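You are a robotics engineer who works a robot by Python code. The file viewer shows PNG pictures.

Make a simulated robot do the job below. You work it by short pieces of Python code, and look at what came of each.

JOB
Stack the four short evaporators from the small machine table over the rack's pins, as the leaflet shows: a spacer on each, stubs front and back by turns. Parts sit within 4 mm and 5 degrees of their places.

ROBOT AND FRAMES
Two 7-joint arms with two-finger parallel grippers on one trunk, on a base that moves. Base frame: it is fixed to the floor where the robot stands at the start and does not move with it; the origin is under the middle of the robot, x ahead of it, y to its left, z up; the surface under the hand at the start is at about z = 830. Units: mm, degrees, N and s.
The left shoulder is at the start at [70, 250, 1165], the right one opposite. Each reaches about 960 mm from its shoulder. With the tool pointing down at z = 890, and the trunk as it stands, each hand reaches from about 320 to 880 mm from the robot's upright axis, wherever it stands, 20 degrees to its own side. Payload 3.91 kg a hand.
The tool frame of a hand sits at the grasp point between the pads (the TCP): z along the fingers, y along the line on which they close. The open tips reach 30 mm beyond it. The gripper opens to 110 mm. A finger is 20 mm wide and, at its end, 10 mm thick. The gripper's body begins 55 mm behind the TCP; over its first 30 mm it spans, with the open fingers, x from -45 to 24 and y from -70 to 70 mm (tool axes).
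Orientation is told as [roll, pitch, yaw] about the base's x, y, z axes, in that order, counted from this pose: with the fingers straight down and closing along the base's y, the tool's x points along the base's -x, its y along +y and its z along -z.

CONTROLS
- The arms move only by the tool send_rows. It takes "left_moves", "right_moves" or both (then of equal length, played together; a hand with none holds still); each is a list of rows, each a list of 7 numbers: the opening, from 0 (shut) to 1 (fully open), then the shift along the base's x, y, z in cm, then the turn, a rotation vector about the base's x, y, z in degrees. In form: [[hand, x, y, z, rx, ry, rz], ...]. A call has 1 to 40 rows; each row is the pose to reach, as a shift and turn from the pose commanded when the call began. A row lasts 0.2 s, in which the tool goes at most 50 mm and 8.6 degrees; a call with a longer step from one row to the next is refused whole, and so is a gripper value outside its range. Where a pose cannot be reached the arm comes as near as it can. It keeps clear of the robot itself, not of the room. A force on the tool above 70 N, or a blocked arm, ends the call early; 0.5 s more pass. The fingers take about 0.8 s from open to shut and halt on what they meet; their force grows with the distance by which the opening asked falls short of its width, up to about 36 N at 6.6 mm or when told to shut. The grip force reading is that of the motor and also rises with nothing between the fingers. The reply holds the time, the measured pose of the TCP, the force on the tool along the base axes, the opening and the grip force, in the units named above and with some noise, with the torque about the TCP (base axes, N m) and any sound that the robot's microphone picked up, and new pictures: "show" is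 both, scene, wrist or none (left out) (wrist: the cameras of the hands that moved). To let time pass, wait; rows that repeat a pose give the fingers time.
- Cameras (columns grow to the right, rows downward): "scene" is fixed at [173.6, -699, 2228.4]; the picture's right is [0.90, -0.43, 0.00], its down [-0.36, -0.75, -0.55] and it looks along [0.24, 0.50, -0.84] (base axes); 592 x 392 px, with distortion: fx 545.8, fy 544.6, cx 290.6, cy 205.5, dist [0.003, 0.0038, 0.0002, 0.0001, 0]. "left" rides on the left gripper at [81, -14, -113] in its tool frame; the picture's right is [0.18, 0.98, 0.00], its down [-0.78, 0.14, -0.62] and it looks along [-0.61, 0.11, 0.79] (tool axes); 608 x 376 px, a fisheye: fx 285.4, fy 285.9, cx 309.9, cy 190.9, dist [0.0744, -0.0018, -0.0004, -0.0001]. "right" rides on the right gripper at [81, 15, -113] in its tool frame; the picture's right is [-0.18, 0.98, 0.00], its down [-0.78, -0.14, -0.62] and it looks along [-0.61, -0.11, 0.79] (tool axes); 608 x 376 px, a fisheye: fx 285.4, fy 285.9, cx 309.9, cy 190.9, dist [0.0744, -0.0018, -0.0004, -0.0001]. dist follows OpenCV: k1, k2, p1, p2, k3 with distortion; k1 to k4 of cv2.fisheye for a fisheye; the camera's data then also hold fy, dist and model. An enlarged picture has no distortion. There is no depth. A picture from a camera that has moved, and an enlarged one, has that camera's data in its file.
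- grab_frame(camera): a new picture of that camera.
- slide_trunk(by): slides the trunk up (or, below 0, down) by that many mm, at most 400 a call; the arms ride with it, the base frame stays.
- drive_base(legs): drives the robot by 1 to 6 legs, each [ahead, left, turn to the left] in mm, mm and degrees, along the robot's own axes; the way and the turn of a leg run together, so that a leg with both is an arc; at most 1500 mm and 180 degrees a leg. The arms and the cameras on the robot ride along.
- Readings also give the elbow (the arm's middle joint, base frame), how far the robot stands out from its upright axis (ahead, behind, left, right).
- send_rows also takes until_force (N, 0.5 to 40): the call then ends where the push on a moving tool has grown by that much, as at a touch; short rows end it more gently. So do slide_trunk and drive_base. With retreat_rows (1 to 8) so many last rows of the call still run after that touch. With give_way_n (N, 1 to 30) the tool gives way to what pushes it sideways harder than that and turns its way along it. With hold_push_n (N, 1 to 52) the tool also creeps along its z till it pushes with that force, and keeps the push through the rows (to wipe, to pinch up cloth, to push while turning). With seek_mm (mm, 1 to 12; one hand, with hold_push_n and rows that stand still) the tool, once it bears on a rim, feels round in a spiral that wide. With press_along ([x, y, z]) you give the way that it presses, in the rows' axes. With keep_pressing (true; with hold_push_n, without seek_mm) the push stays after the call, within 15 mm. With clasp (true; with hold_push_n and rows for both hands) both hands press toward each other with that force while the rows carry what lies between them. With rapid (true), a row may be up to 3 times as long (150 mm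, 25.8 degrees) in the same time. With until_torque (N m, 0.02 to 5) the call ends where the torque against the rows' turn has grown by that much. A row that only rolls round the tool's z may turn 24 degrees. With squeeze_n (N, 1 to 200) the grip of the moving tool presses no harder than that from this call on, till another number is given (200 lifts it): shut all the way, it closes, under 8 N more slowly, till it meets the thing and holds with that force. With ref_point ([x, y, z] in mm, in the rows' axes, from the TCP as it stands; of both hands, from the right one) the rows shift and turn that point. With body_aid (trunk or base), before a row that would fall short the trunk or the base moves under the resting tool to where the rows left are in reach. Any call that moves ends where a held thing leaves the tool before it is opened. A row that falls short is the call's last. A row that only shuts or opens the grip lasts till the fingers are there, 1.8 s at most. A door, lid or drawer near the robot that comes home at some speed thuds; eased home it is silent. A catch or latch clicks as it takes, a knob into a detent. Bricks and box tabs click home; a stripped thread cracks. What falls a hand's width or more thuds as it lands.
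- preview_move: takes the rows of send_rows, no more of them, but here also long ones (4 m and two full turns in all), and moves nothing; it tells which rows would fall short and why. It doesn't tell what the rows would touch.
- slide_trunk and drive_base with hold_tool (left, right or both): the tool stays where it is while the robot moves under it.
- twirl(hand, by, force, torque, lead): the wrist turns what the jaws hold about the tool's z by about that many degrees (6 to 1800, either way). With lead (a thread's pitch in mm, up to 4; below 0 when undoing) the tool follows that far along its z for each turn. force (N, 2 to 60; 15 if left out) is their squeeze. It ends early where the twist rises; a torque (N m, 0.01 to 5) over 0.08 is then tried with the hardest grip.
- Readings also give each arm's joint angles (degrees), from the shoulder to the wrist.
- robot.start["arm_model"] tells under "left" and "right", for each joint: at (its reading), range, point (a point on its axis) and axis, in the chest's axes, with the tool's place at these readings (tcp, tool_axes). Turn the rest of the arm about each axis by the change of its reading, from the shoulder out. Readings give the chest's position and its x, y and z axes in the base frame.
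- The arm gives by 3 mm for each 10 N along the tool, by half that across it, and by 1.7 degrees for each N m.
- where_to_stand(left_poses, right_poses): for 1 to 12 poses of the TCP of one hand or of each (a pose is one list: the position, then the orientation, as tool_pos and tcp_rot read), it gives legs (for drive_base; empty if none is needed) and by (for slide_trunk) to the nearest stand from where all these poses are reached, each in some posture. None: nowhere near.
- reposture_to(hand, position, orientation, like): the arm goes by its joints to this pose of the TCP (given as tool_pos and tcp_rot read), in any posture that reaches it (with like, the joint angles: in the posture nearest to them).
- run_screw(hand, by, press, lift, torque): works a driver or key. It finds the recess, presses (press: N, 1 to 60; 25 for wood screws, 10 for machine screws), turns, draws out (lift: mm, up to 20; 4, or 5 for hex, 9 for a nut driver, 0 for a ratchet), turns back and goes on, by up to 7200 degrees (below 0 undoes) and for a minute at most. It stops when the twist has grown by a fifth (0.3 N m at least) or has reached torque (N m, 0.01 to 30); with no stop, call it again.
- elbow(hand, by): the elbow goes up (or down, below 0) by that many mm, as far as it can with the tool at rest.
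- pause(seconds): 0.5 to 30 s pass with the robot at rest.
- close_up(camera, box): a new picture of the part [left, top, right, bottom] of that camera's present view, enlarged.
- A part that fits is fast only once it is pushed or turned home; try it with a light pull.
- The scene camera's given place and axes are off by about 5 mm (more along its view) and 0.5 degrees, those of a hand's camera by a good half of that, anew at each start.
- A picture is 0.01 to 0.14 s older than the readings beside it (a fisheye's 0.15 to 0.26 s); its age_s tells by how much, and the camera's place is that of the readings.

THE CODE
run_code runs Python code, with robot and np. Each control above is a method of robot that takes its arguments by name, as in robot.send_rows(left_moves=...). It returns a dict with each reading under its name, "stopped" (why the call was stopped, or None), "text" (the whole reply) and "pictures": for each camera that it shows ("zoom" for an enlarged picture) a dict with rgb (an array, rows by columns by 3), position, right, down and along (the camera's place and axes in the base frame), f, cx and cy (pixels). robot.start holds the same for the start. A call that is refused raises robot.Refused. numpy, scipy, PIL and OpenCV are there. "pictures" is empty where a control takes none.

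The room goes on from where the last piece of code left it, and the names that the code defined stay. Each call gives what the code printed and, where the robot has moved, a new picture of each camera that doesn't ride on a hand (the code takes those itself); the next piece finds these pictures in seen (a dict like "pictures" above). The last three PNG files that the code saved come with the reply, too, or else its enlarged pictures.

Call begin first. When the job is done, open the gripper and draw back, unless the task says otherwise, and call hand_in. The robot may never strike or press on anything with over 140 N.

Request:
begin()

```text
The code runs in /workdir/runs/start0.
t: 0.0
left_tool_pos: [409.2, 580.2, 1232.4]
left_tcp_rot: [0.0, 0.1, 0.0]
left_wrist_force: [0.6, 0.7, 0.6]
left_ft_torque: [-0.04, 0.0, 0.0]
left_width: 110.1
left_gripper_force: 0.0
left_joint angles: [13.7, 111.6, 5.9, 98.0, 114.5, -106.0, 9.9]
left_elbow: [55.3, 622.4, 1319.2]
right_tool_pos: [340.6, 66.7, 1274.2]
right_tcp_rot: [0.0, 0.1, 0.0]
right_wrist_force: [0.5, 0.0, -0.3]
right_ft_torque: [-0.01, 0.02, 0.01]
right_width: 110.3
right_gripper_force: 0.0
right_joint angles: [120.5, 8.0, -71.3, 103.1, -54.5, 102.7, -75.7]
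right_elbow: [408.8, -286.9, 1373.5]
trunk travel left (down, up): [-600.0, 340.0]
robot x, y, heading: [-1.3, -1.9, -0.1]
stands out: [494.0, 290.0, 698.0, 353.0]
chest position: [3.7, 1.7, 1164.1]
chest axes: [[1.0, 0.0, -0.0027], [0.0, 1.0, -0.0021], [0.0027, 0.0021, 1.0]]
at 0 s; pictures: scene
```

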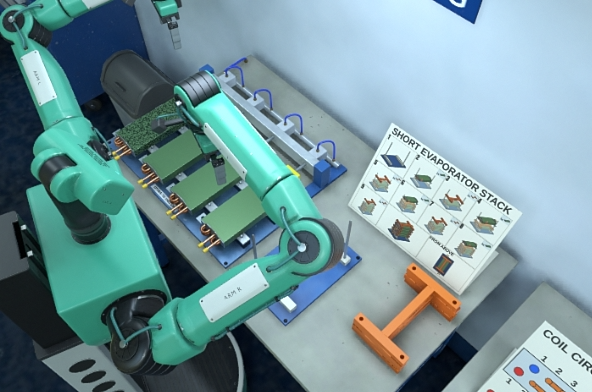

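```python
from PIL import Image
import numpy as np
print(robot.start.keys())
def save(p,name):
    Image.fromarray(p['rgb']).save(name)
r=robot.close_up(camera='scene',box=[340,110,530,300])
print(r['text']); print(r['pictures'].keys())
z=r['pictures']['zoom']; print({k:(v if k!='rgb' else v.shape) for k,v in z.items()})
save(z,'a.png')
r=robot.grab_frame(camera='left'); save(r['pictures']['left'],'b.png')
r=robot.grab_frame(camera='right'); save(r['pictures']['right'],'c.png')
print({k:(v if k!='rgb' else v.shape) for k,v in r['pictures']['right'].items()})
print(robot.start['arm_model'])
```

```text
dict_keys(['stopped', 'text', 't', 'left_tool_pos', 'left_tcp_rot', 'left_wrist_force', 'left_ft_torque', 'left_width', 'left_gripper_force', 'left_joint angles', 'left_elbow', 'right_tool_pos', 'right_tcp_rot', 'right_wrist_force', 'right_ft_torque', 'right_width', 'right_gripper_force', 'right_joint angles', 'right_elbow', 'trunk travel left (down, up)', 'robot x, y, heading', 'stands out', 'chest position', 'chest axes', 'pictures', 'arm_model'])
2.06 times; it has an f, cx and cy of its own
dict_keys(['zoom'])
{'position': array([ 173.6, -699. , 2228.4]), 'right': array([ 0.9024, -0.431 ,  0.    ]), 'down': array([-0.3602, -0.7542, -0.5491]), 'along': array([ 0.2366,  0.4955, -0.8358]), 'f': 1125.5, 'cx': -1.6, 'cy': 197.2, 'age_s': 0.078, 'rgb': (393, 592, 3)}
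{'position': array([ 259.3,   80.2, 1387.3]), 'right': array([ 0.1774,  0.9842, -0.001 ]), 'down': array([ 0.7771, -0.1395,  0.6137]), 'along': array([ 0.6038, -0.1096, -0.7896]), 'f': 285.4, 'cx': 309.9, 'cy': 190.9, 'fy': 285.9, 'dist': array([ 0.0744, -0.0018, -0.0004, -0.0001]), 'model': 'fisheye', 'age_s': 0.195, 'rgb': (376, 608, 3)}
{'left': {'at': [13.75, 111.61, 5.89, 97.95, 114.48, -105.96, 9.9], 'range': [[-66.0, 170.0], [-23.0, 147.0], [-147.0, 147.0], [2.0, 144.0], [-164.0, 164.0], [-115.0, 115.0], [-172.0, 172.0]], 'point': [[66.9, 172.0, 0.9], [66.9, 247.6, 1.0], [56.3, 359.1, 44.2], [50.3, 618.4, 151.4], [163.2, 617.0, 192.4], [401.2, 575.0, 262.5], [401.4, 575.2, 207.5]], 'axis': [[0.0, -1.0, -0.0021], [0.9707, -0.0005, 0.2402], [0.0885, -0.929, -0.3594], [0.3217, 0.3681, -0.8723], [-0.9459, 0.1666, -0.2785], [-0.1723, -0.985, -0.0042], [-0.0044, -0.0035, 1.0]], 'slides': [False, False, False, False, False, False, False], 'tcp': [402.0, 575.7, 72.5], 'tool_axes': [[-1.0, 0.0004, -0.0044], [0.0003, 1.0, 0.0035], [0.0044, 0.0035, -1.0]]}, 'right': {'at': [120.52, 8.01, -71.32, 103.14, -54.52, 102.65, -75.69], 'range': [[-66.0, 170.0], [-23.0, 147.0], [-147.0, 147.0], [2.0, 144.0], [-164.0, 164.0], [-115.0, 115.0], [-172.0, 172.0]], 'point': [[66.9, -176.8, 0.1], [66.9, -252.4, 0.0], [169.1, -269.3, 60.6], [406.5, -289.8, 208.9], [394.2, -176.5, 246.4], [333.3, 61.2, 302.0], [333.5, 61.4, 247.0]], 'axis': [[0.0, -1.0, -0.0021], [0.5102, 0.0018, -0.8601], [0.8517, -0.1404, 0.5049], [-0.5217, -0.3187, 0.7913], [-0.2421, 0.9448, 0.2209], [-0.969, -0.2472, -0.005], [0.0044, 0.0031, -1.0]], 'slides': [False, False, False, False, False, False, False], 'tcp': [334.1, 61.8, 112.0], 'tool_axes': [[-1.0, 0.0001, -0.0044], [0.0, 1.0, 0.0031], [0.0044, 0.0031, -1.0]]}}
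at 0 s; pictures: a.png, b.png, c.png
```

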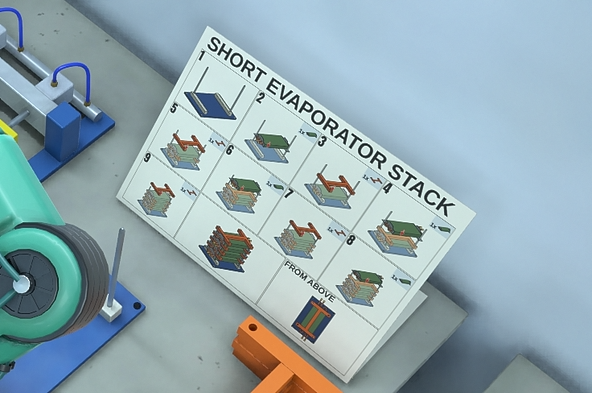

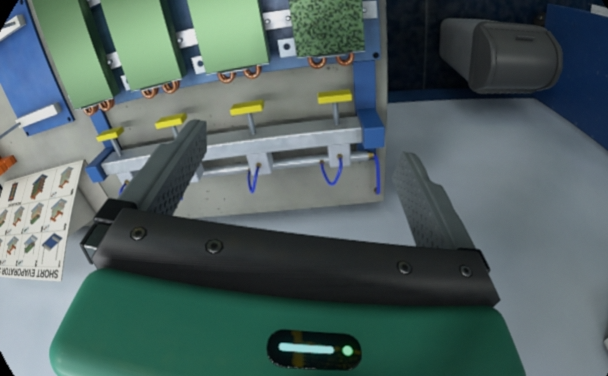

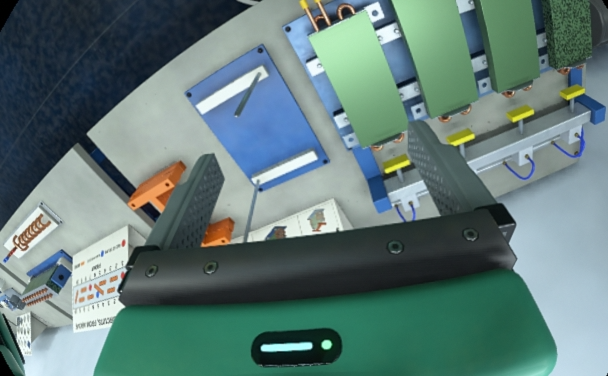

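```python
def zoom(cam,box,name=None,scale=1):
    r=robot.close_up(camera=cam,box=box); z=r['pictures']['zoom']
    im=Image.fromarray(z['rgb'])
    if scale!=1: im=im.resize((int(im.width*scale),int(im.height*scale)),Image.BICUBIC)
    if name: im.save(name)
    return z
z=zoom('scene',[352,135,450,200],'a.png',2)
z=zoom('scene',[420,170,518,235],'b.png',2)
z=zoom('scene',[375,210,480,280],'c.png',2)
```

```text
at 0 s; pictures: a.png, b.png, c.png
```

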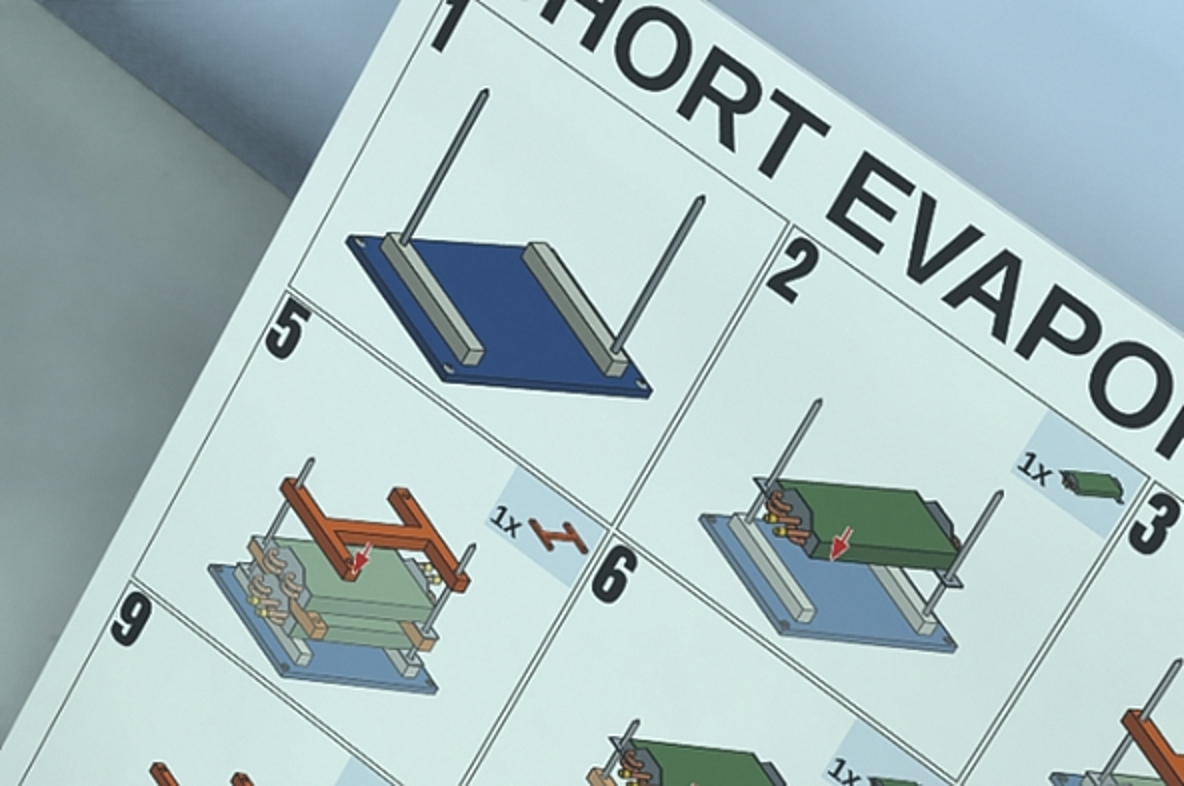

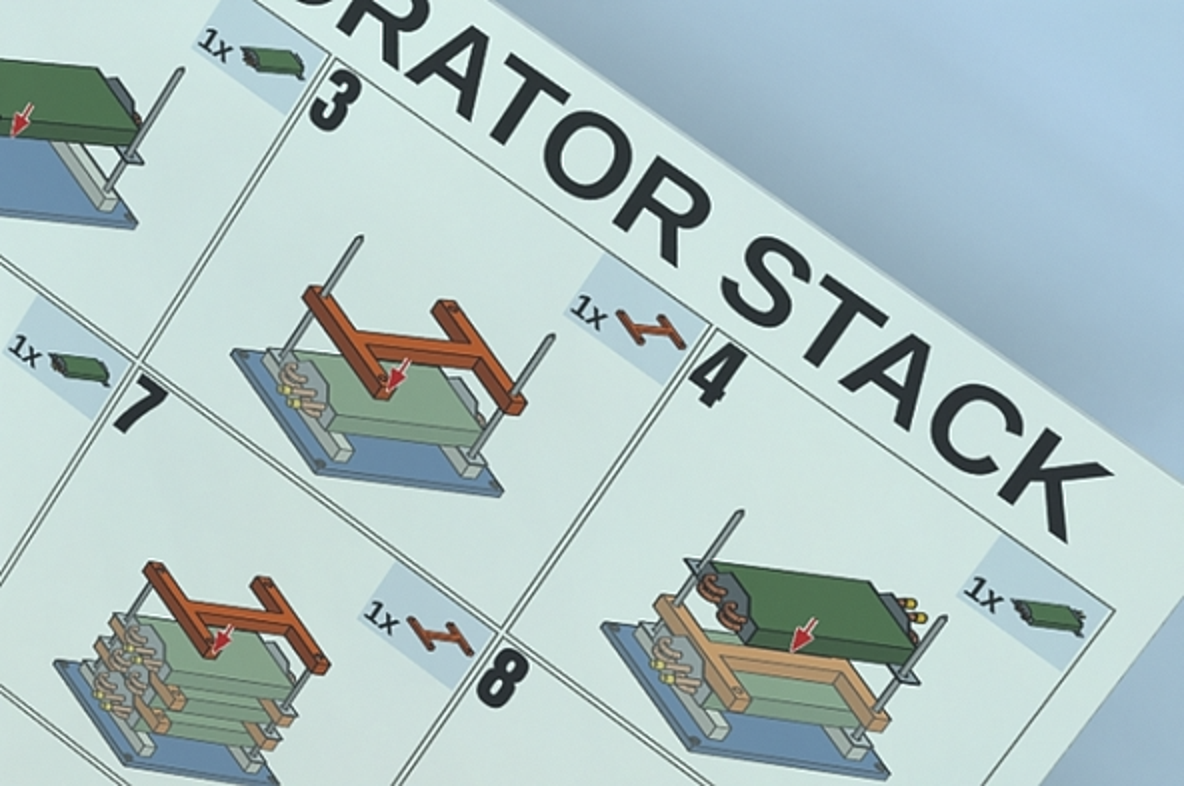

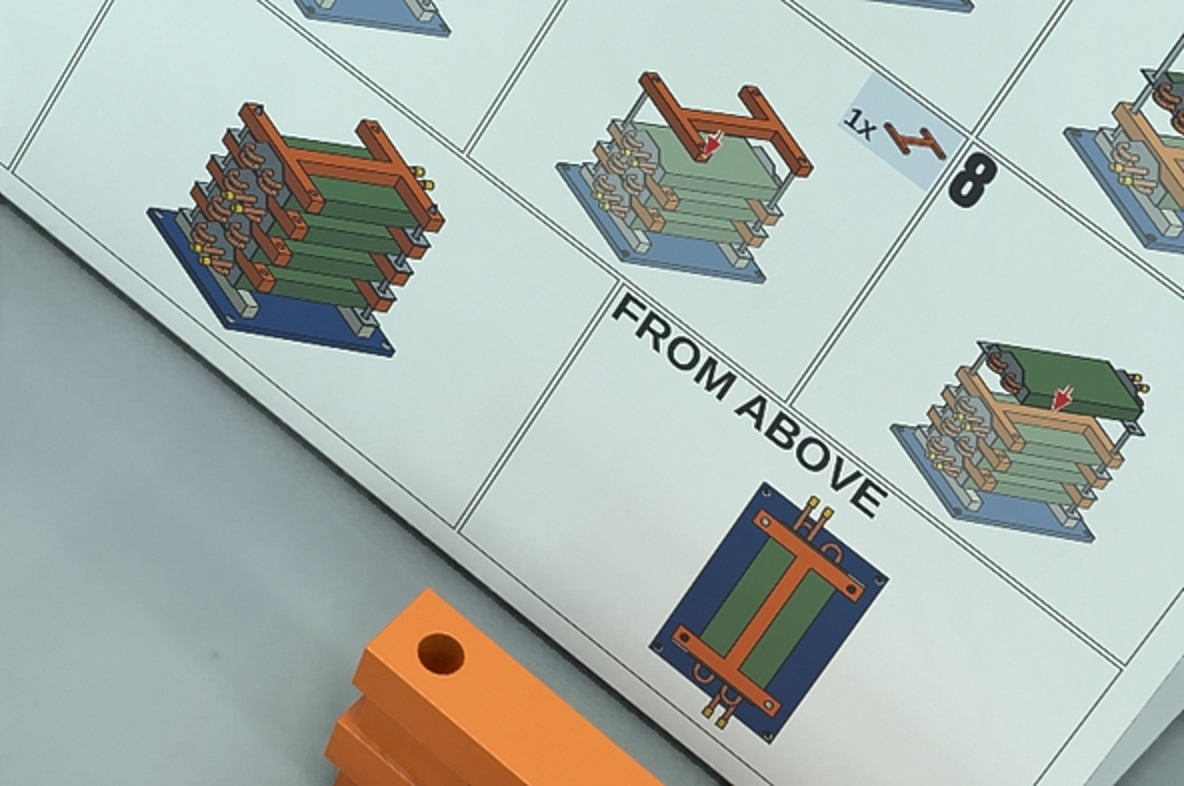

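```python
z=zoom('scene',[100,90,300,270],'a.png',2)
z=zoom('scene',[335,255,475,385],'b.png',2)
z=zoom('scene',[230,210,380,335],'c.png',2)
```

```text
at 0 s; pictures: a.png, b.png, c.png
```

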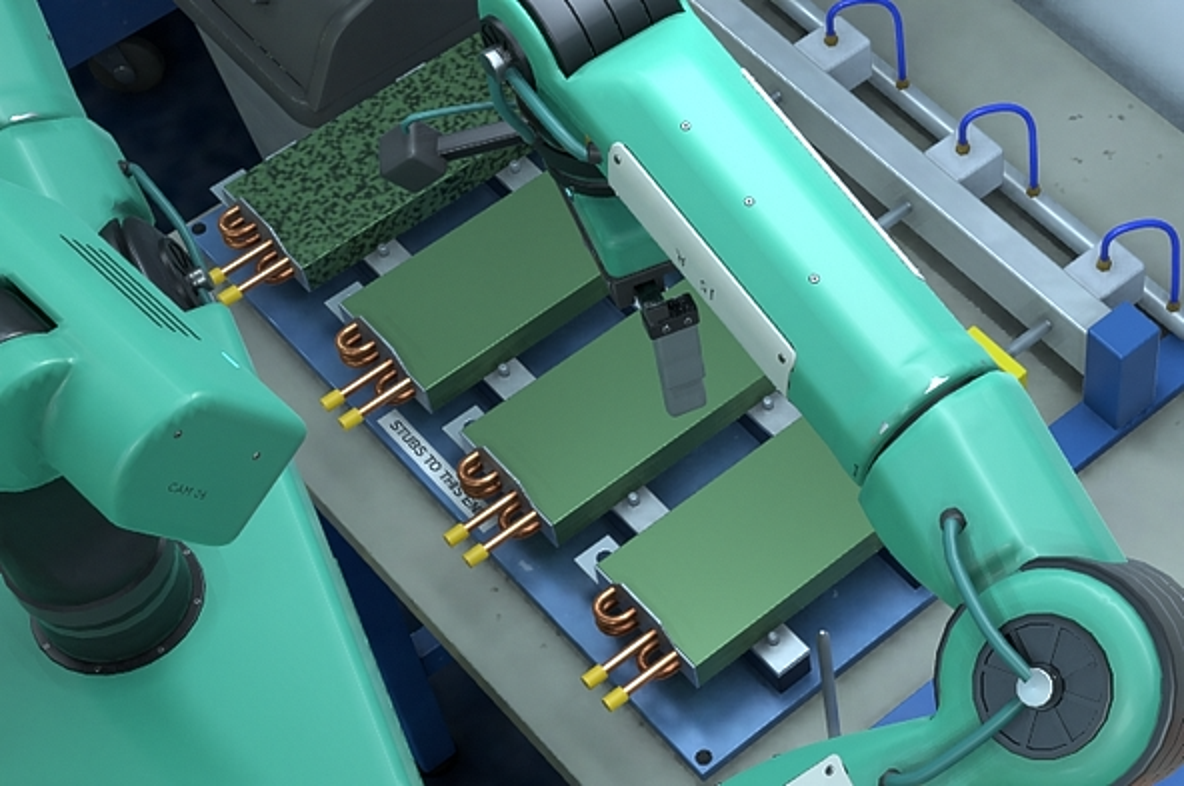

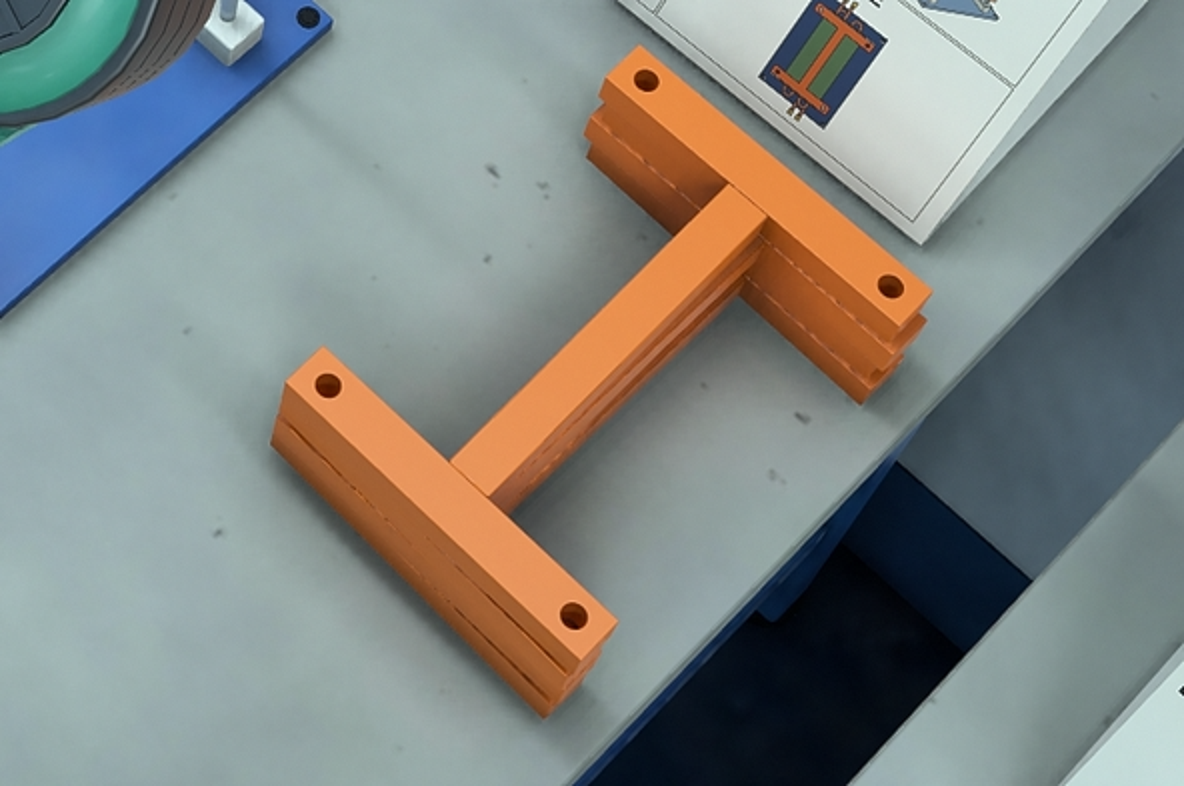

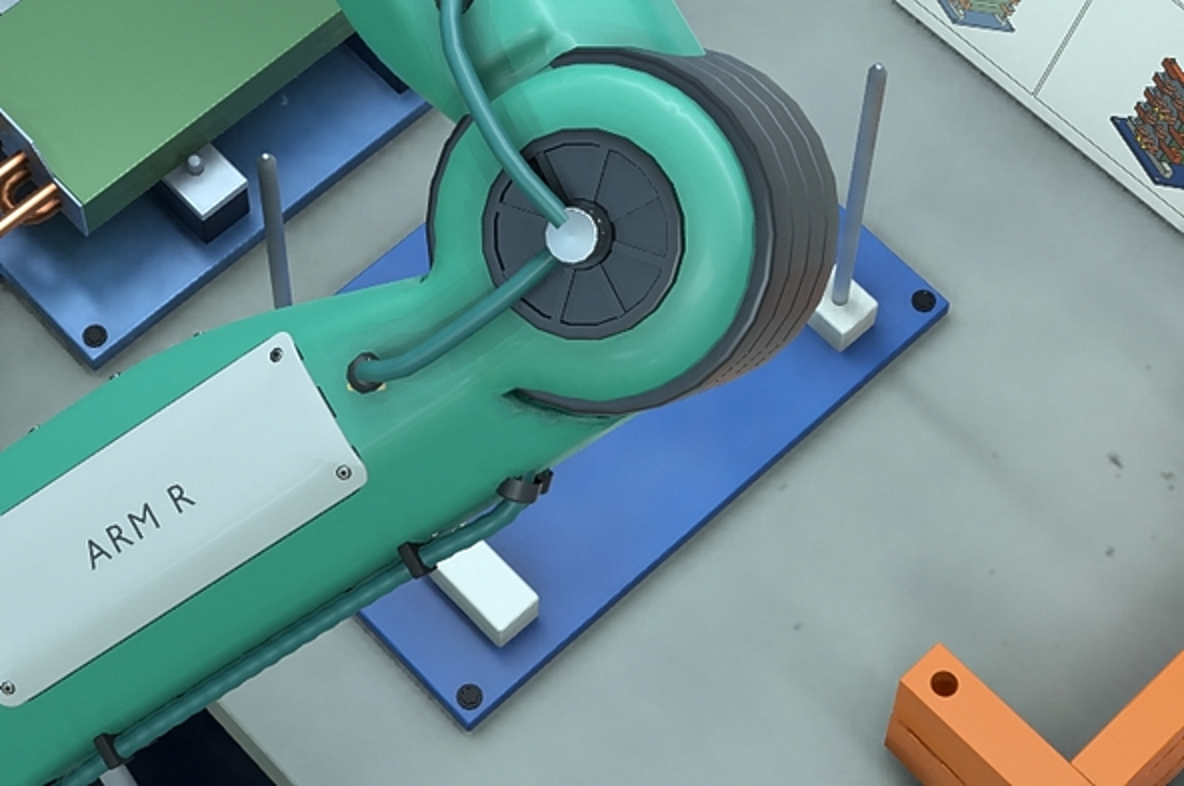

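```python
import cv2, json, pickle
from scipy.spatial.transform import Rotation as Rot
from scipy.optimize import least_squares
from PIL import ImageDraw
np.set_printoptions(precision=2,suppress=True,linewidth=160)
R0=np.diag([-1.,1,-1])
def camR(p): return np.array([p['right'],p['down'],p['along']],float)
def KD(p):
    K=np.array([[p['f'],0,p['cx']],[0,p.get('fy',p['f']),p['cy']],[0,0,1.]])
    return K,(np.array(p['dist'],float) if 'dist' in p else None)
def ray(p,uv):
    K,D=KD(p); uv=np.array(uv,float).reshape(-1,1,2)
    if D is None: n=(uv.reshape(-1,2)-K[:2,2])/[K[0,0],K[1,1]]
    elif p.get('model')=='fisheye': n=cv2.fisheye.undistortPoints(uv,K,D).reshape(-1,2)
    else: n=cv2.undistortPoints(uv,K,D).reshape(-1,2)
    d=np.c_[n,np.ones(len(n))]@camR(p)
    return d/np.linalg.norm(d,axis=1)[:,None]
def bp(p,uv,z):
    d=ray(p,uv); o=np.array(p['position'],float)
    return (o+d*((z-o[2])/d[:,2])[:,None]).squeeze()
def proj(p,X):
    K,D=KD(p); X=np.array(X,float).reshape(-1,3)
    c=(X-p['position'])@camR(p).T
    if D is None: return (c[:,:2]/c[:,2:]*[K[0,0],K[1,1]]+K[:2,2])
    if p.get('model')=='fisheye':
        r=np.hypot(c[:,0],c[:,1]); th=np.arctan2(r,c[:,2])
        td=th*(1+D[0]*th**2+D[1]*th**4+D[2]*th**6+D[3]*th**8)
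        return c[:,:2]/np.maximum(r,1e-9)[:,None]*td[:,None]*[K[0,0],K[1,1]]+K[:2,2]
    return cv2.projectPoints(c,np.zeros(3),np.zeros(3),K,D)[0].reshape(-1,2)
def tri(obs):
    A=np.zeros((3,3));b=np.zeros(3);L=[]
    for p,uv in obs:
        d=ray(p,uv)[0];o=np.array(p['position'],float);M=np.eye(3)-np.outer(d,d);A+=M;b+=M@o;L.append((M,o))
    X=np.linalg.solve(A,b)
    return X,np.array([np.linalg.norm(M@(X-o)) for M,o in L])
S0=robot.start['pictures']['scene']
zA=zoom('scene',[100,90,300,270]);zB=zoom('scene',[335,255,475,385]);zC=zoom('scene',[230,210,380,335])
print('rack corners',bp(zC,np.array([[468,725],[950,303]])/2,838))
print('pin foot',bp(zC,np.array([[840,298]])/2,860))
for zz in (1000,1020,1040): print('pin tops',zz,bp(zC,np.array([[267,155],[877,65]])/2,zz))
print('spacer holes',bp(zB,np.array([[646,80],[890,286],[328,385],[573,615]])/2,910))
print('evap1 top',bp(zA,np.array([[598,565],[697,668],[806,418]])/2,900))
print('evap2',bp(zA,np.array([[465,432],[555,528]])/2,900))
print('evap3',bp(zA,np.array([[340,303],[427,392],[545,172]])/2,900))
print('evap4',bp(zA,np.array([[225,183],[305,270]])/2,900))
print(bp(S0,[[392,123],[522,213],[460,295],[349,205]],830))
```

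```text
rack corners [[ 389.31 -214.08  838.  ]
 [ 674.05 -126.61  838.  ]]
pin foot [ 622.69 -112.11  860.  ]
pin tops 1000 [[ 394.26  -10.96 1000.  ]
 [ 643.96  -81.58 1000.  ]]
pin tops 1020 [[ 390.66  -22.16 1020.  ]
 [ 636.31  -91.63 1020.  ]]
pin tops 1040 [[ 387.07  -33.36 1040.  ]
 [ 628.65 -101.68 1040.  ]]
spacer holes [[ 758.84 -242.54  910.  ]
 [ 799.96 -371.2   910.  ]
 [ 560.09 -306.22  910.  ]
 [ 601.13 -434.62  910.  ]]
evap1 top [[298.5  154.93 900.  ]
 [328.52  54.65 900.  ]
 [468.59 205.02 900.  ]]
evap2 [[253.97 294.55 900.  ]
 [282.84 194.47 900.  ]]
evap3 [[210.02 439.15 900.  ]
 [241.16 338.02 900.  ]
 [382.48 492.23 900.  ]]
evap4 [[166.9  583.41 900.  ]
 [196.29 478.84 900.  ]]
[[1026.02  285.17  830.  ]
 [1191.62 -197.29  830.  ]
 [ 864.3  -339.65  830.  ]
 [ 731.89   54.5   830.  ]]
at 0 s; pictures: 011_zoom.png, 012_zoom.png, 013_zoom.png
```

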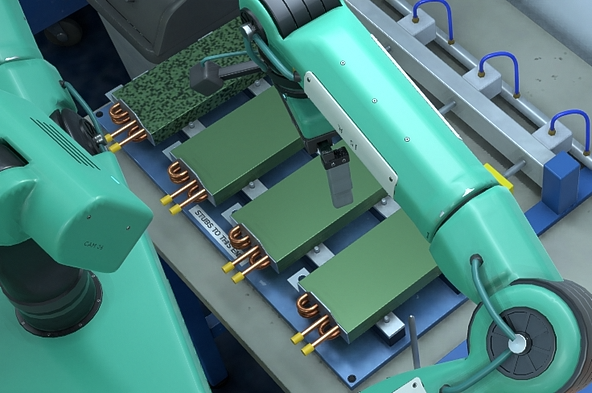

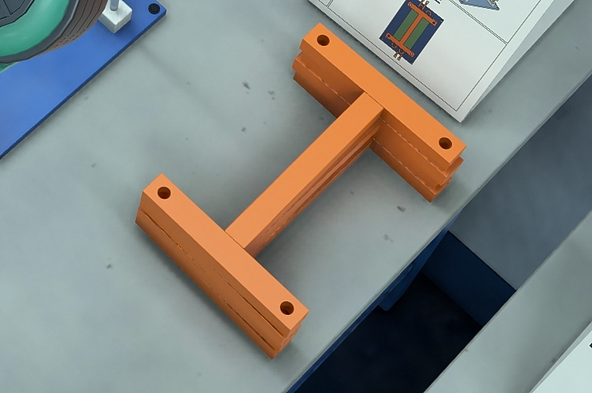

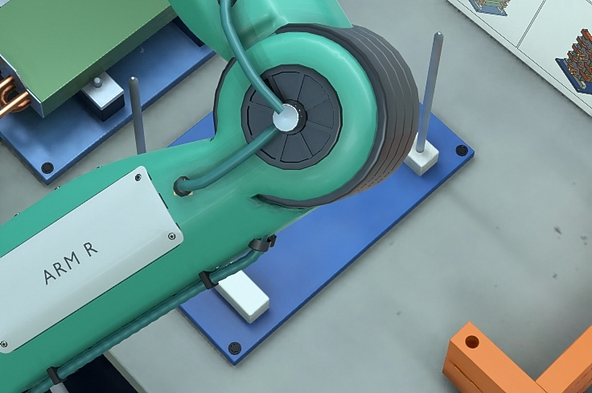

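```python
z1=zoom('right',[280,0,480,160],'a.png',2)
z2=zoom('right',[160,30,360,250],'b.png',2)
z3=zoom('left',[170,0,400,130],'c.png',2)
for z in (z1,z2,z3): print({k:(v if k!='rgb' else v.shape) for k,v in z.items()})
```

```text
{'position': array([ 259.3,   80.2, 1387.3]), 'right': array([ 0.18,  0.98, -0.  ]), 'down': array([ 0.78, -0.14,  0.61]), 'along': array([ 0.6 , -0.11, -0.79]), 'f': 692.9, 'cx': 82.5, 'cy': 635.8, 'age_s': 0.195, 'rgb': (608, 608, 3)}
{'position': array([ 259.3,   80.2, 1387.3]), 'right': array([ 0.18,  0.98, -0.  ]), 'down': array([ 0.78, -0.14,  0.61]), 'along': array([ 0.6 , -0.11, -0.79]), 'f': 680.8, 'cx': 450.2, 'cy': 454.2, 'age_s': 0.195, 'rgb': (608, 608, 3)}
{'position': array([ 328.5,  565.4, 1345.3]), 'right': array([-0.18,  0.98,  0.  ]), 'down': array([0.78, 0.14, 0.61]), 'along': array([ 0.6 ,  0.11, -0.79]), 'f': 627.7, 'cx': 376.1, 'cy': 627.9, 'age_s': 0.203, 'rgb': (608, 608, 3)}
at 0 s; pictures: a.png, b.png, c.png
```

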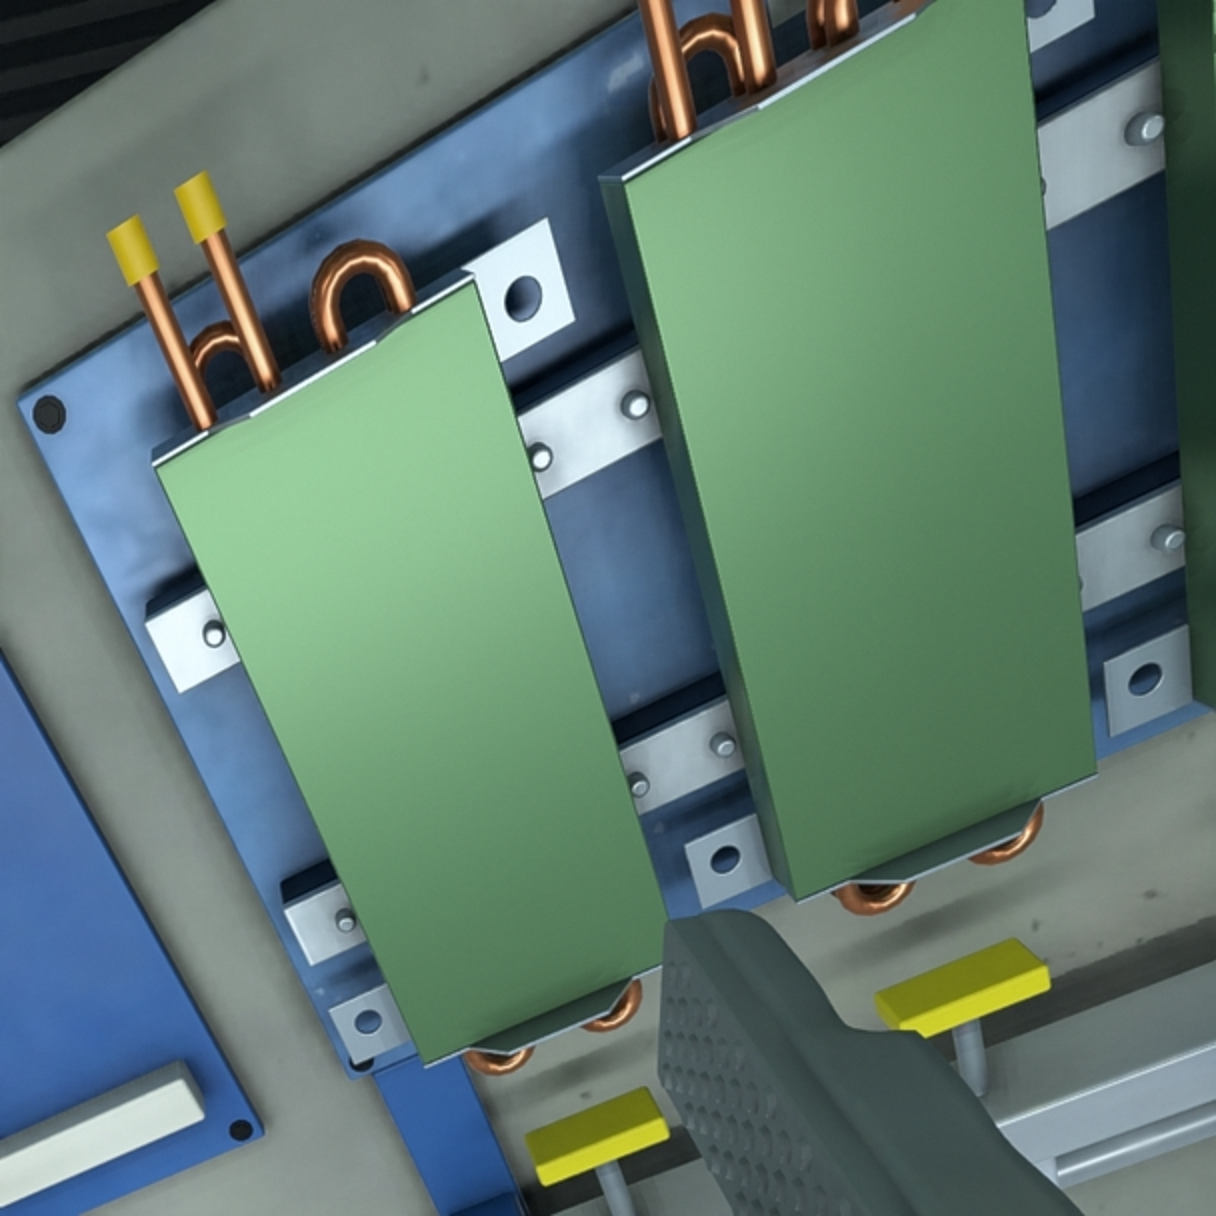

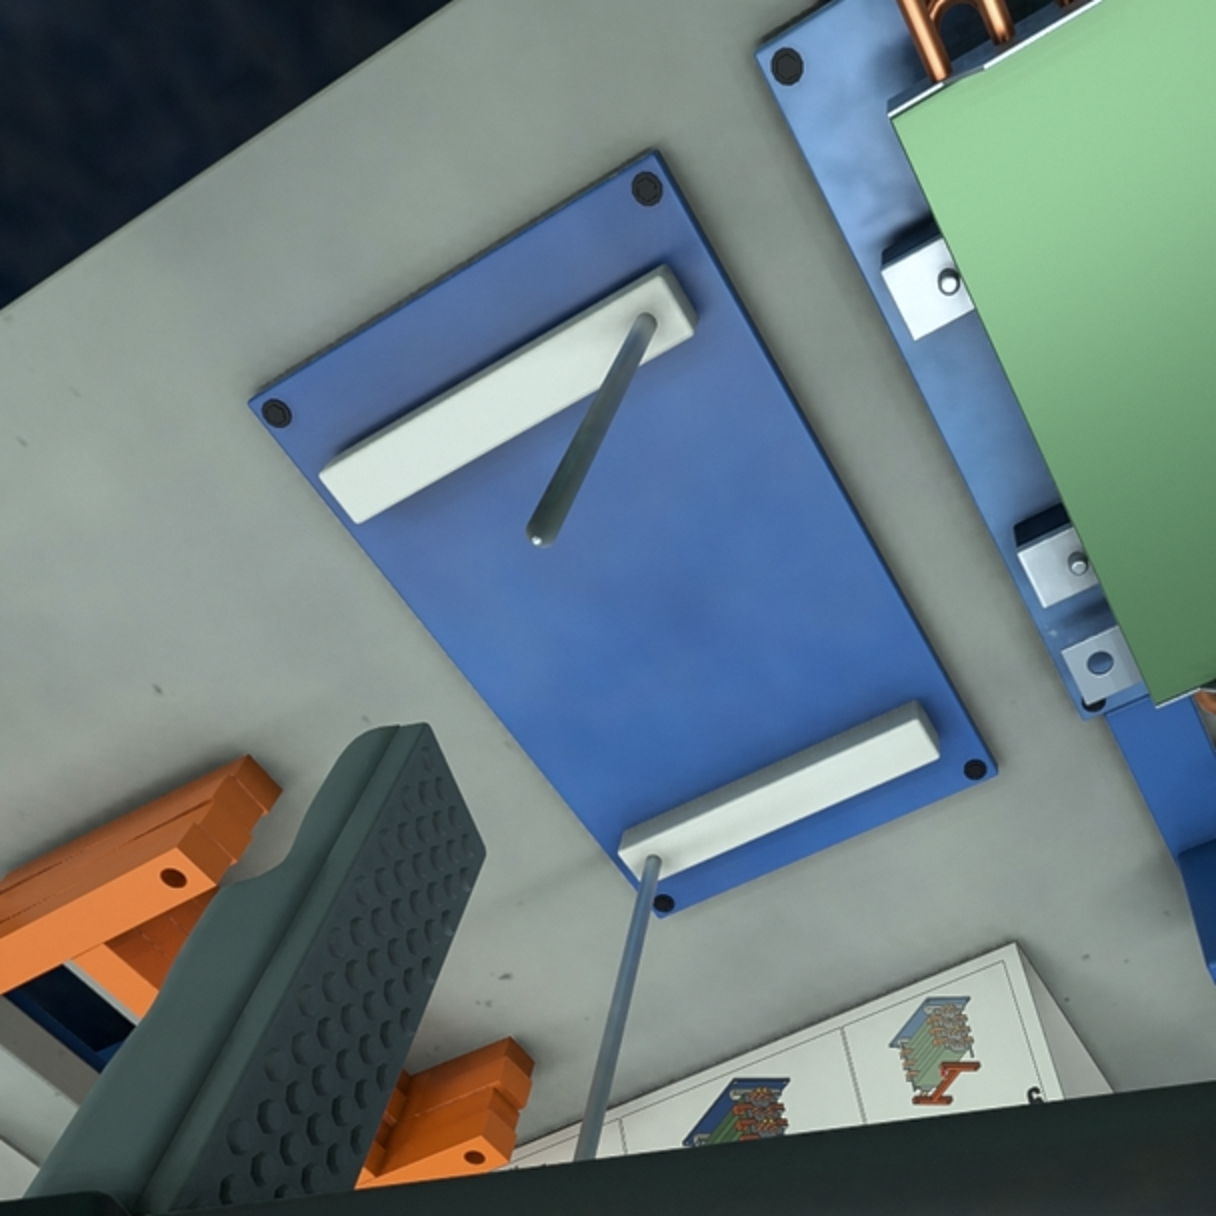

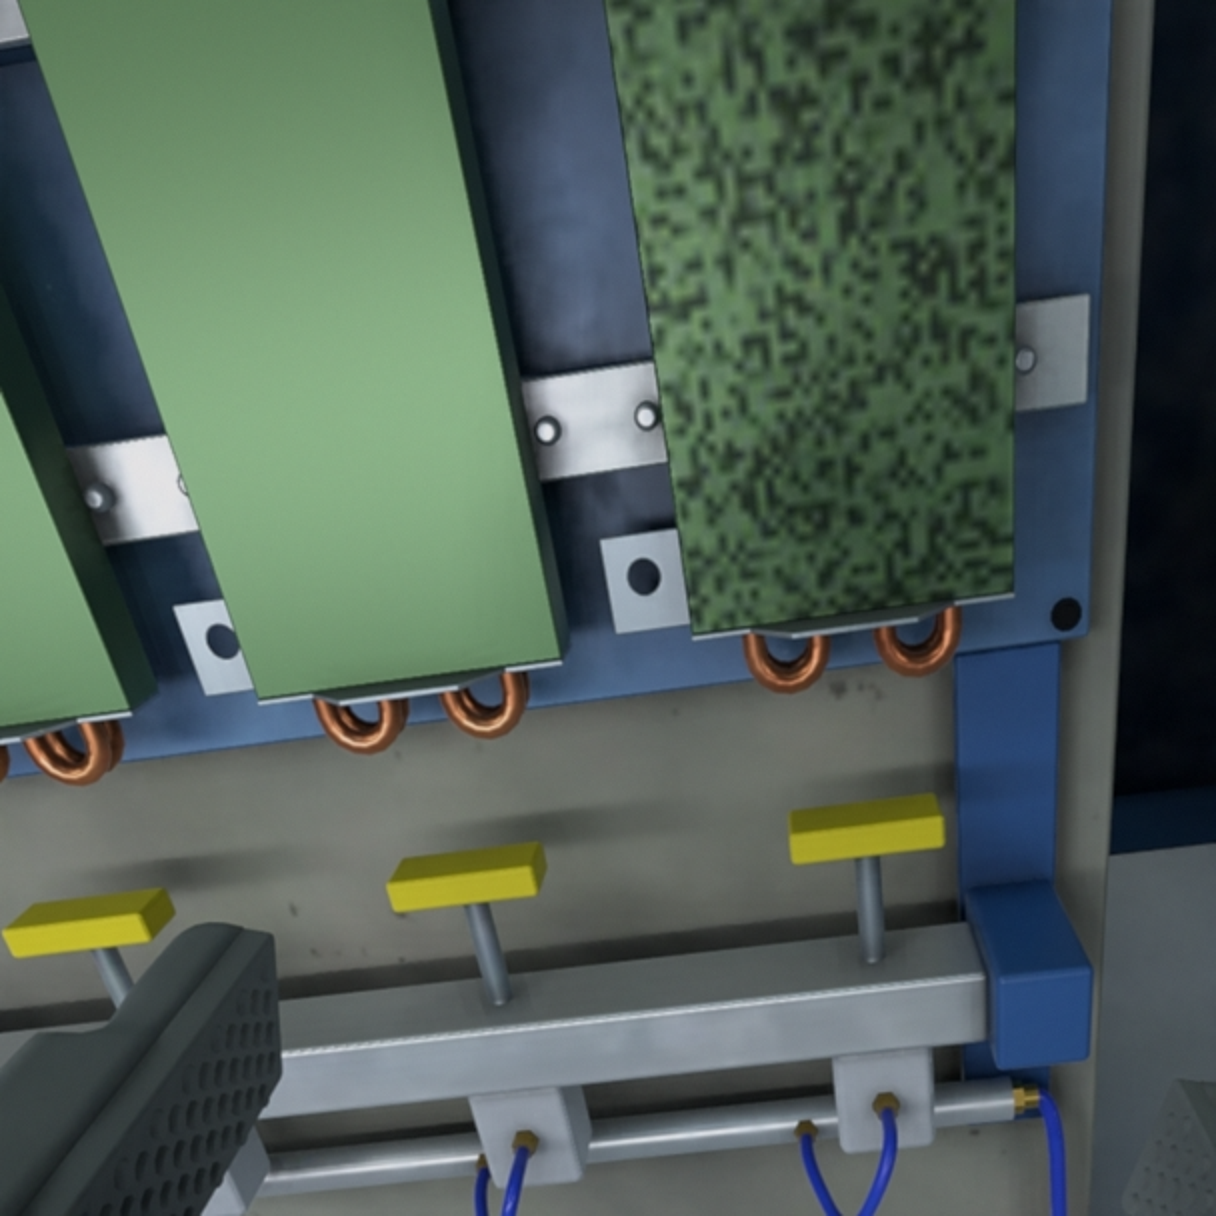

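```python
def T2(*a): return tri([(p,np.array(uv)/2-0.25) for p,uv in a])
FL=T2((zA,(598,565)),(z1,(476,281)));FR=T2((zA,(697,668)),(z1,(157,468)))
print(FL,FR,np.linalg.norm(FL[0]-FR[0]))
print('e2',T2((zA,(555,528)),(z1,(624,182))))
print('plate bolt',T2((zA,(703,757)),(z1,(49,413))))
print('peg',T2((zA,(773,637)),(z1,(214,633))))
print('tab corner',T2((zA,(607,535)),(z1,(547,218))),T2((zA,(574,561)),(z1,(463,269))))
print('pin top front',T2((zC,(267,155)),(z2,(537,541))))
print('pin foot back',T2((zC,(840,298)),(z2,(653,861))))
print('bolts',T2((zC,(469,696)),(z2,(276,412))),T2((zC,(923,300)),(z2,(663,903))))
print('spacer',T2((zB,(328,385)),(z2,(173,877))),T2((zB,(646,80)),(z2,(474,1157))))
```

```text
(array([297.66, 166.66, 882.58]), array([2.3, 2.3])) (array([328.32,  64.96, 882.33]), array([2.09, 2.09])) 106.22322041235377
e2 (array([282.18, 210.54, 877.2 ]), array([2.37, 2.37]))
plate bolt (array([312.64,  29.85, 831.52]), array([2.43, 2.43]))
peg (array([384.43,  75.22, 863.9 ]), array([2.31, 2.31]))
tab corner (array([298.5 , 184.86, 887.29]), array([14.82, 14.82])) (array([287.17, 158.68, 909.96]), array([2.84, 2.84]))
pin top front (array([ 383.84,  -38.43, 1048.58]), array([1.62, 1.62]))
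pin foot back (array([ 624.06, -108.04,  847.95]), array([2.58, 2.58]))
bolts (array([ 393.37, -200.15,  830.86]), array([2.85, 2.85])) (array([ 664.16, -117.33,  828.61]), array([2.84, 2.84]))
spacer (array([ 560.32, -303.81,  899.5 ]), array([2.76, 2.76])) (array([ 761.23, -239.86,  897.98]), array([2.96, 2.96]))
at 0 s; pictures: none, as the robot has not moved
```

```python
ST={'r':robot.start}; G={'left':1.0,'right':1.0}
def upd(r):
    if 'left_tool_pos' in r: ST['r']=r
    return r
def rpy2R(rpy): return Rot.from_euler('xyz',rpy,degrees=True).as_matrix()
def cur(h):
    r=ST['r']; return np.array(r[h+'_tool_pos'],float),rpy2R(r[h+'_tcp_rot'])
def mkrows(h,pos,rpy,step=30,astep=6,g=None,hold=0,ease=True):
    p,R=cur(h); d=np.array(pos,float)-p
    Rt=rpy2R(rpy) if np.shape(rpy)==(3,) else rpy
    rv=Rot.from_matrix(Rt@R.T).as_rotvec(degrees=True)
    n=max(1,int(np.ceil(max(np.linalg.norm(d)/step,np.linalg.norm(rv)/astep))))
    if ease and n>=3:
        w=np.array([.35,.7]+[1]*(n-2)+[.7,.35]); s=np.cumsum(w)/w.sum()
    else: s=np.arange(1,n+1)/n
    s=list(s)+[1]*hold
    g=G[h] if g is None else g
    return [[g]+list(d*t/10)+list(rv*t) for t in s]
def brief(h,r=None):
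    r=r or ST['r']
    print(h,'t',r['t'],'pos',r[h+'_tool_pos'],'rot',r[h+'_tcp_rot'],'F',r[h+'_wrist_force'],'T',r[h+'_ft_torque'],'w',r[h+'_width'],'gf',r[h+'_gripper_force'],'| J',r[h+'_joint angles'],'elb',r[h+'_elbow'],'STOP:'+str(r['stopped']) if r['stopped'] else '')
def goto(h,pos,rpy,step=30,astep=6,g=None,hold=0,ease=True,quiet=False,**kw):
    rows=mkrows(h,pos,rpy,step,astep,g,hold,ease)
    assert len(rows)<=40,len(rows)
    if g is not None: G[h]=g
    r=upd(robot.send_rows(**{h+'_moves':rows},**kw))
    if not quiet or r['stopped']: brief(h)
    return r
def prev(h,pos,rpy):
    r=robot.preview_move(**{h+'_moves':mkrows(h,pos,rpy,45,8)}); print(r['text']); return r
for pos,rpy in [((400,-100,1200),(0,0,17)),((600,-330,1150),(0,0,17)),((600,-50,1200),(0,0,-160))]:
    prev('right',pos,rpy)
for pos,rpy in [((268,555,1000),(0,0,17)),((503,-78,1200),(0,0,17)),((503,-78,1200),(0,0,-160)),((503,-78,1200),(0,0,178))]:
    prev('left',pos,rpy)
r=upd(robot.pause(seconds=0.5)); print(r['text'])
```

```text
every row is in reach
every row is in reach
every row is in reach
every row is in reach
left hand would fall short: row 12, 13, 14, 15, 16, 17 (row 12: joint 2 at its end (1 is at the shoulder); short by 6.0 mm and 0.0 degrees; another posture of the arm reaches the last pose; with body_aid the robot looks for a place from which the rows are in reach)
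left hand would fall short: row 17, 18, 19, 20, 21, 22, 23 (row 17: joint 2 at its end (1 is at the shoulder); short by 24.0 mm and 6.0 degrees; another posture of the arm reaches the last pose; with body_aid the robot looks for a place from which the rows are in reach)
left hand would fall short: row 16, 17, 18, 19, 20, 21, 22, 23, 24, 25 (row 16: joint 2, 7 at its end (1 is at the shoulder); short by 3.0 mm and 1.0 degrees; another posture of the arm reaches the last pose; with body_aid the robot looks for a place from which the rows are in reach)
t: 0.5
left_tool_pos: [408.8, 580.1, 1232.1]
left_tcp_rot: [-0.1, 0.1, 0.0]
left_wrist_force: [0.2, -0.2, 0.4]
left_mean force: [-0.11, 0.04, -0.21]
left_ft_torque: [-0.03, -0.01, 0.0]
left_width: 110.1
left_gripper_force: 0.0
left_joint angles: [13.8, 111.6, 5.8, 98.0, 114.5, -106.0, 9.9]
left_elbow: [53.4, 619.4, 1314.1]
right_tool_pos: [340.1, 66.7, 1274.5]
right_tcp_rot: [0.0, 0.1, 0.0]
right_wrist_force: [-0.5, -0.2, 0.1]
right_mean force: [0.11, -0.12, -0.1]
right_ft_torque: [0.0, -0.01, -0.02]
right_width: 110.3
right_gripper_force: 0.0
right_joint angles: [120.6, 8.0, -71.3, 103.1, -54.4, 102.7, -75.6]
right_elbow: [408.8, -286.9, 1373.5]
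trunk travel left (down, up): [-600.0, 340.0]
robot x, y, heading: [-1.3, -1.9, -0.1]
stands out: [494.0, 290.0, 698.0, 352.0]
chest position: [3.7, 1.7, 1164.1]
chest axes: [[1.0, 0.0, -0.0027], [0.0, 1.0, -0.0021], [0.0027, 0.0021, 1.0]]
at 1 s; pictures: scene
```

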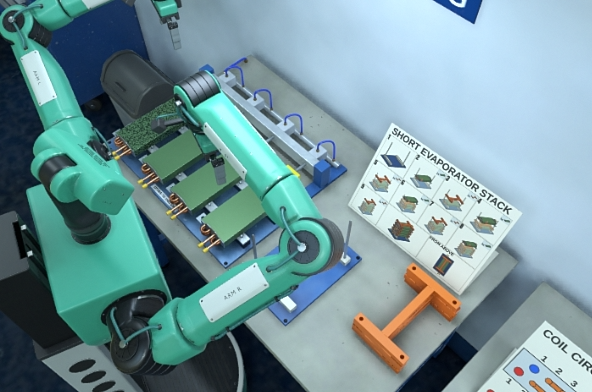

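```python
def grab(cam): return robot.grab_frame(camera=cam)['pictures'][cam]
def look(cam,P,X,half):
    uv=proj(P,X)[0]; H,W=P['rgb'].shape[:2]
    if not(4<uv[0]<W-4 and 4<uv[1]<H-4): return None
    l=int(np.clip(uv[0]-half,0,W-2*half)); t=int(np.clip(uv[1]-half,0,H-2*half))
    return robot.close_up(camera=cam,box=[l,t,l+2*half,t+2*half])['pictures']['zoom']
def show(p,name,s=2):
    im=Image.fromarray(p['rgb'] if isinstance(p,dict) else p); im.resize((int(im.width*s),int(im.height*s)),Image.BICUBIC).save(name)
goto('right',(400,-110,1180),(0,0,17),hold=2)
P=grab('right'); show(P,'a.png')
z=look('right',P,(500,-78,850),120); show(z,'b.png',1.5); print(z['f'])
```

```text
right t 3.4 pos [399.3, -110.8, 1179.7] rot [0.0, -0.3, 16.8] F [0.1, 0.2, 0.8] T [0.01, 0.0, 0.04] w 110.3 gf 0.0 | J [111.9, 36.7, -78.1, 122.0, -61.8, 100.9, -107.1] elb [375.9, -474.8, 1291.0] 
602.4
at 3 s; pictures: scene, a.png, b.png
```

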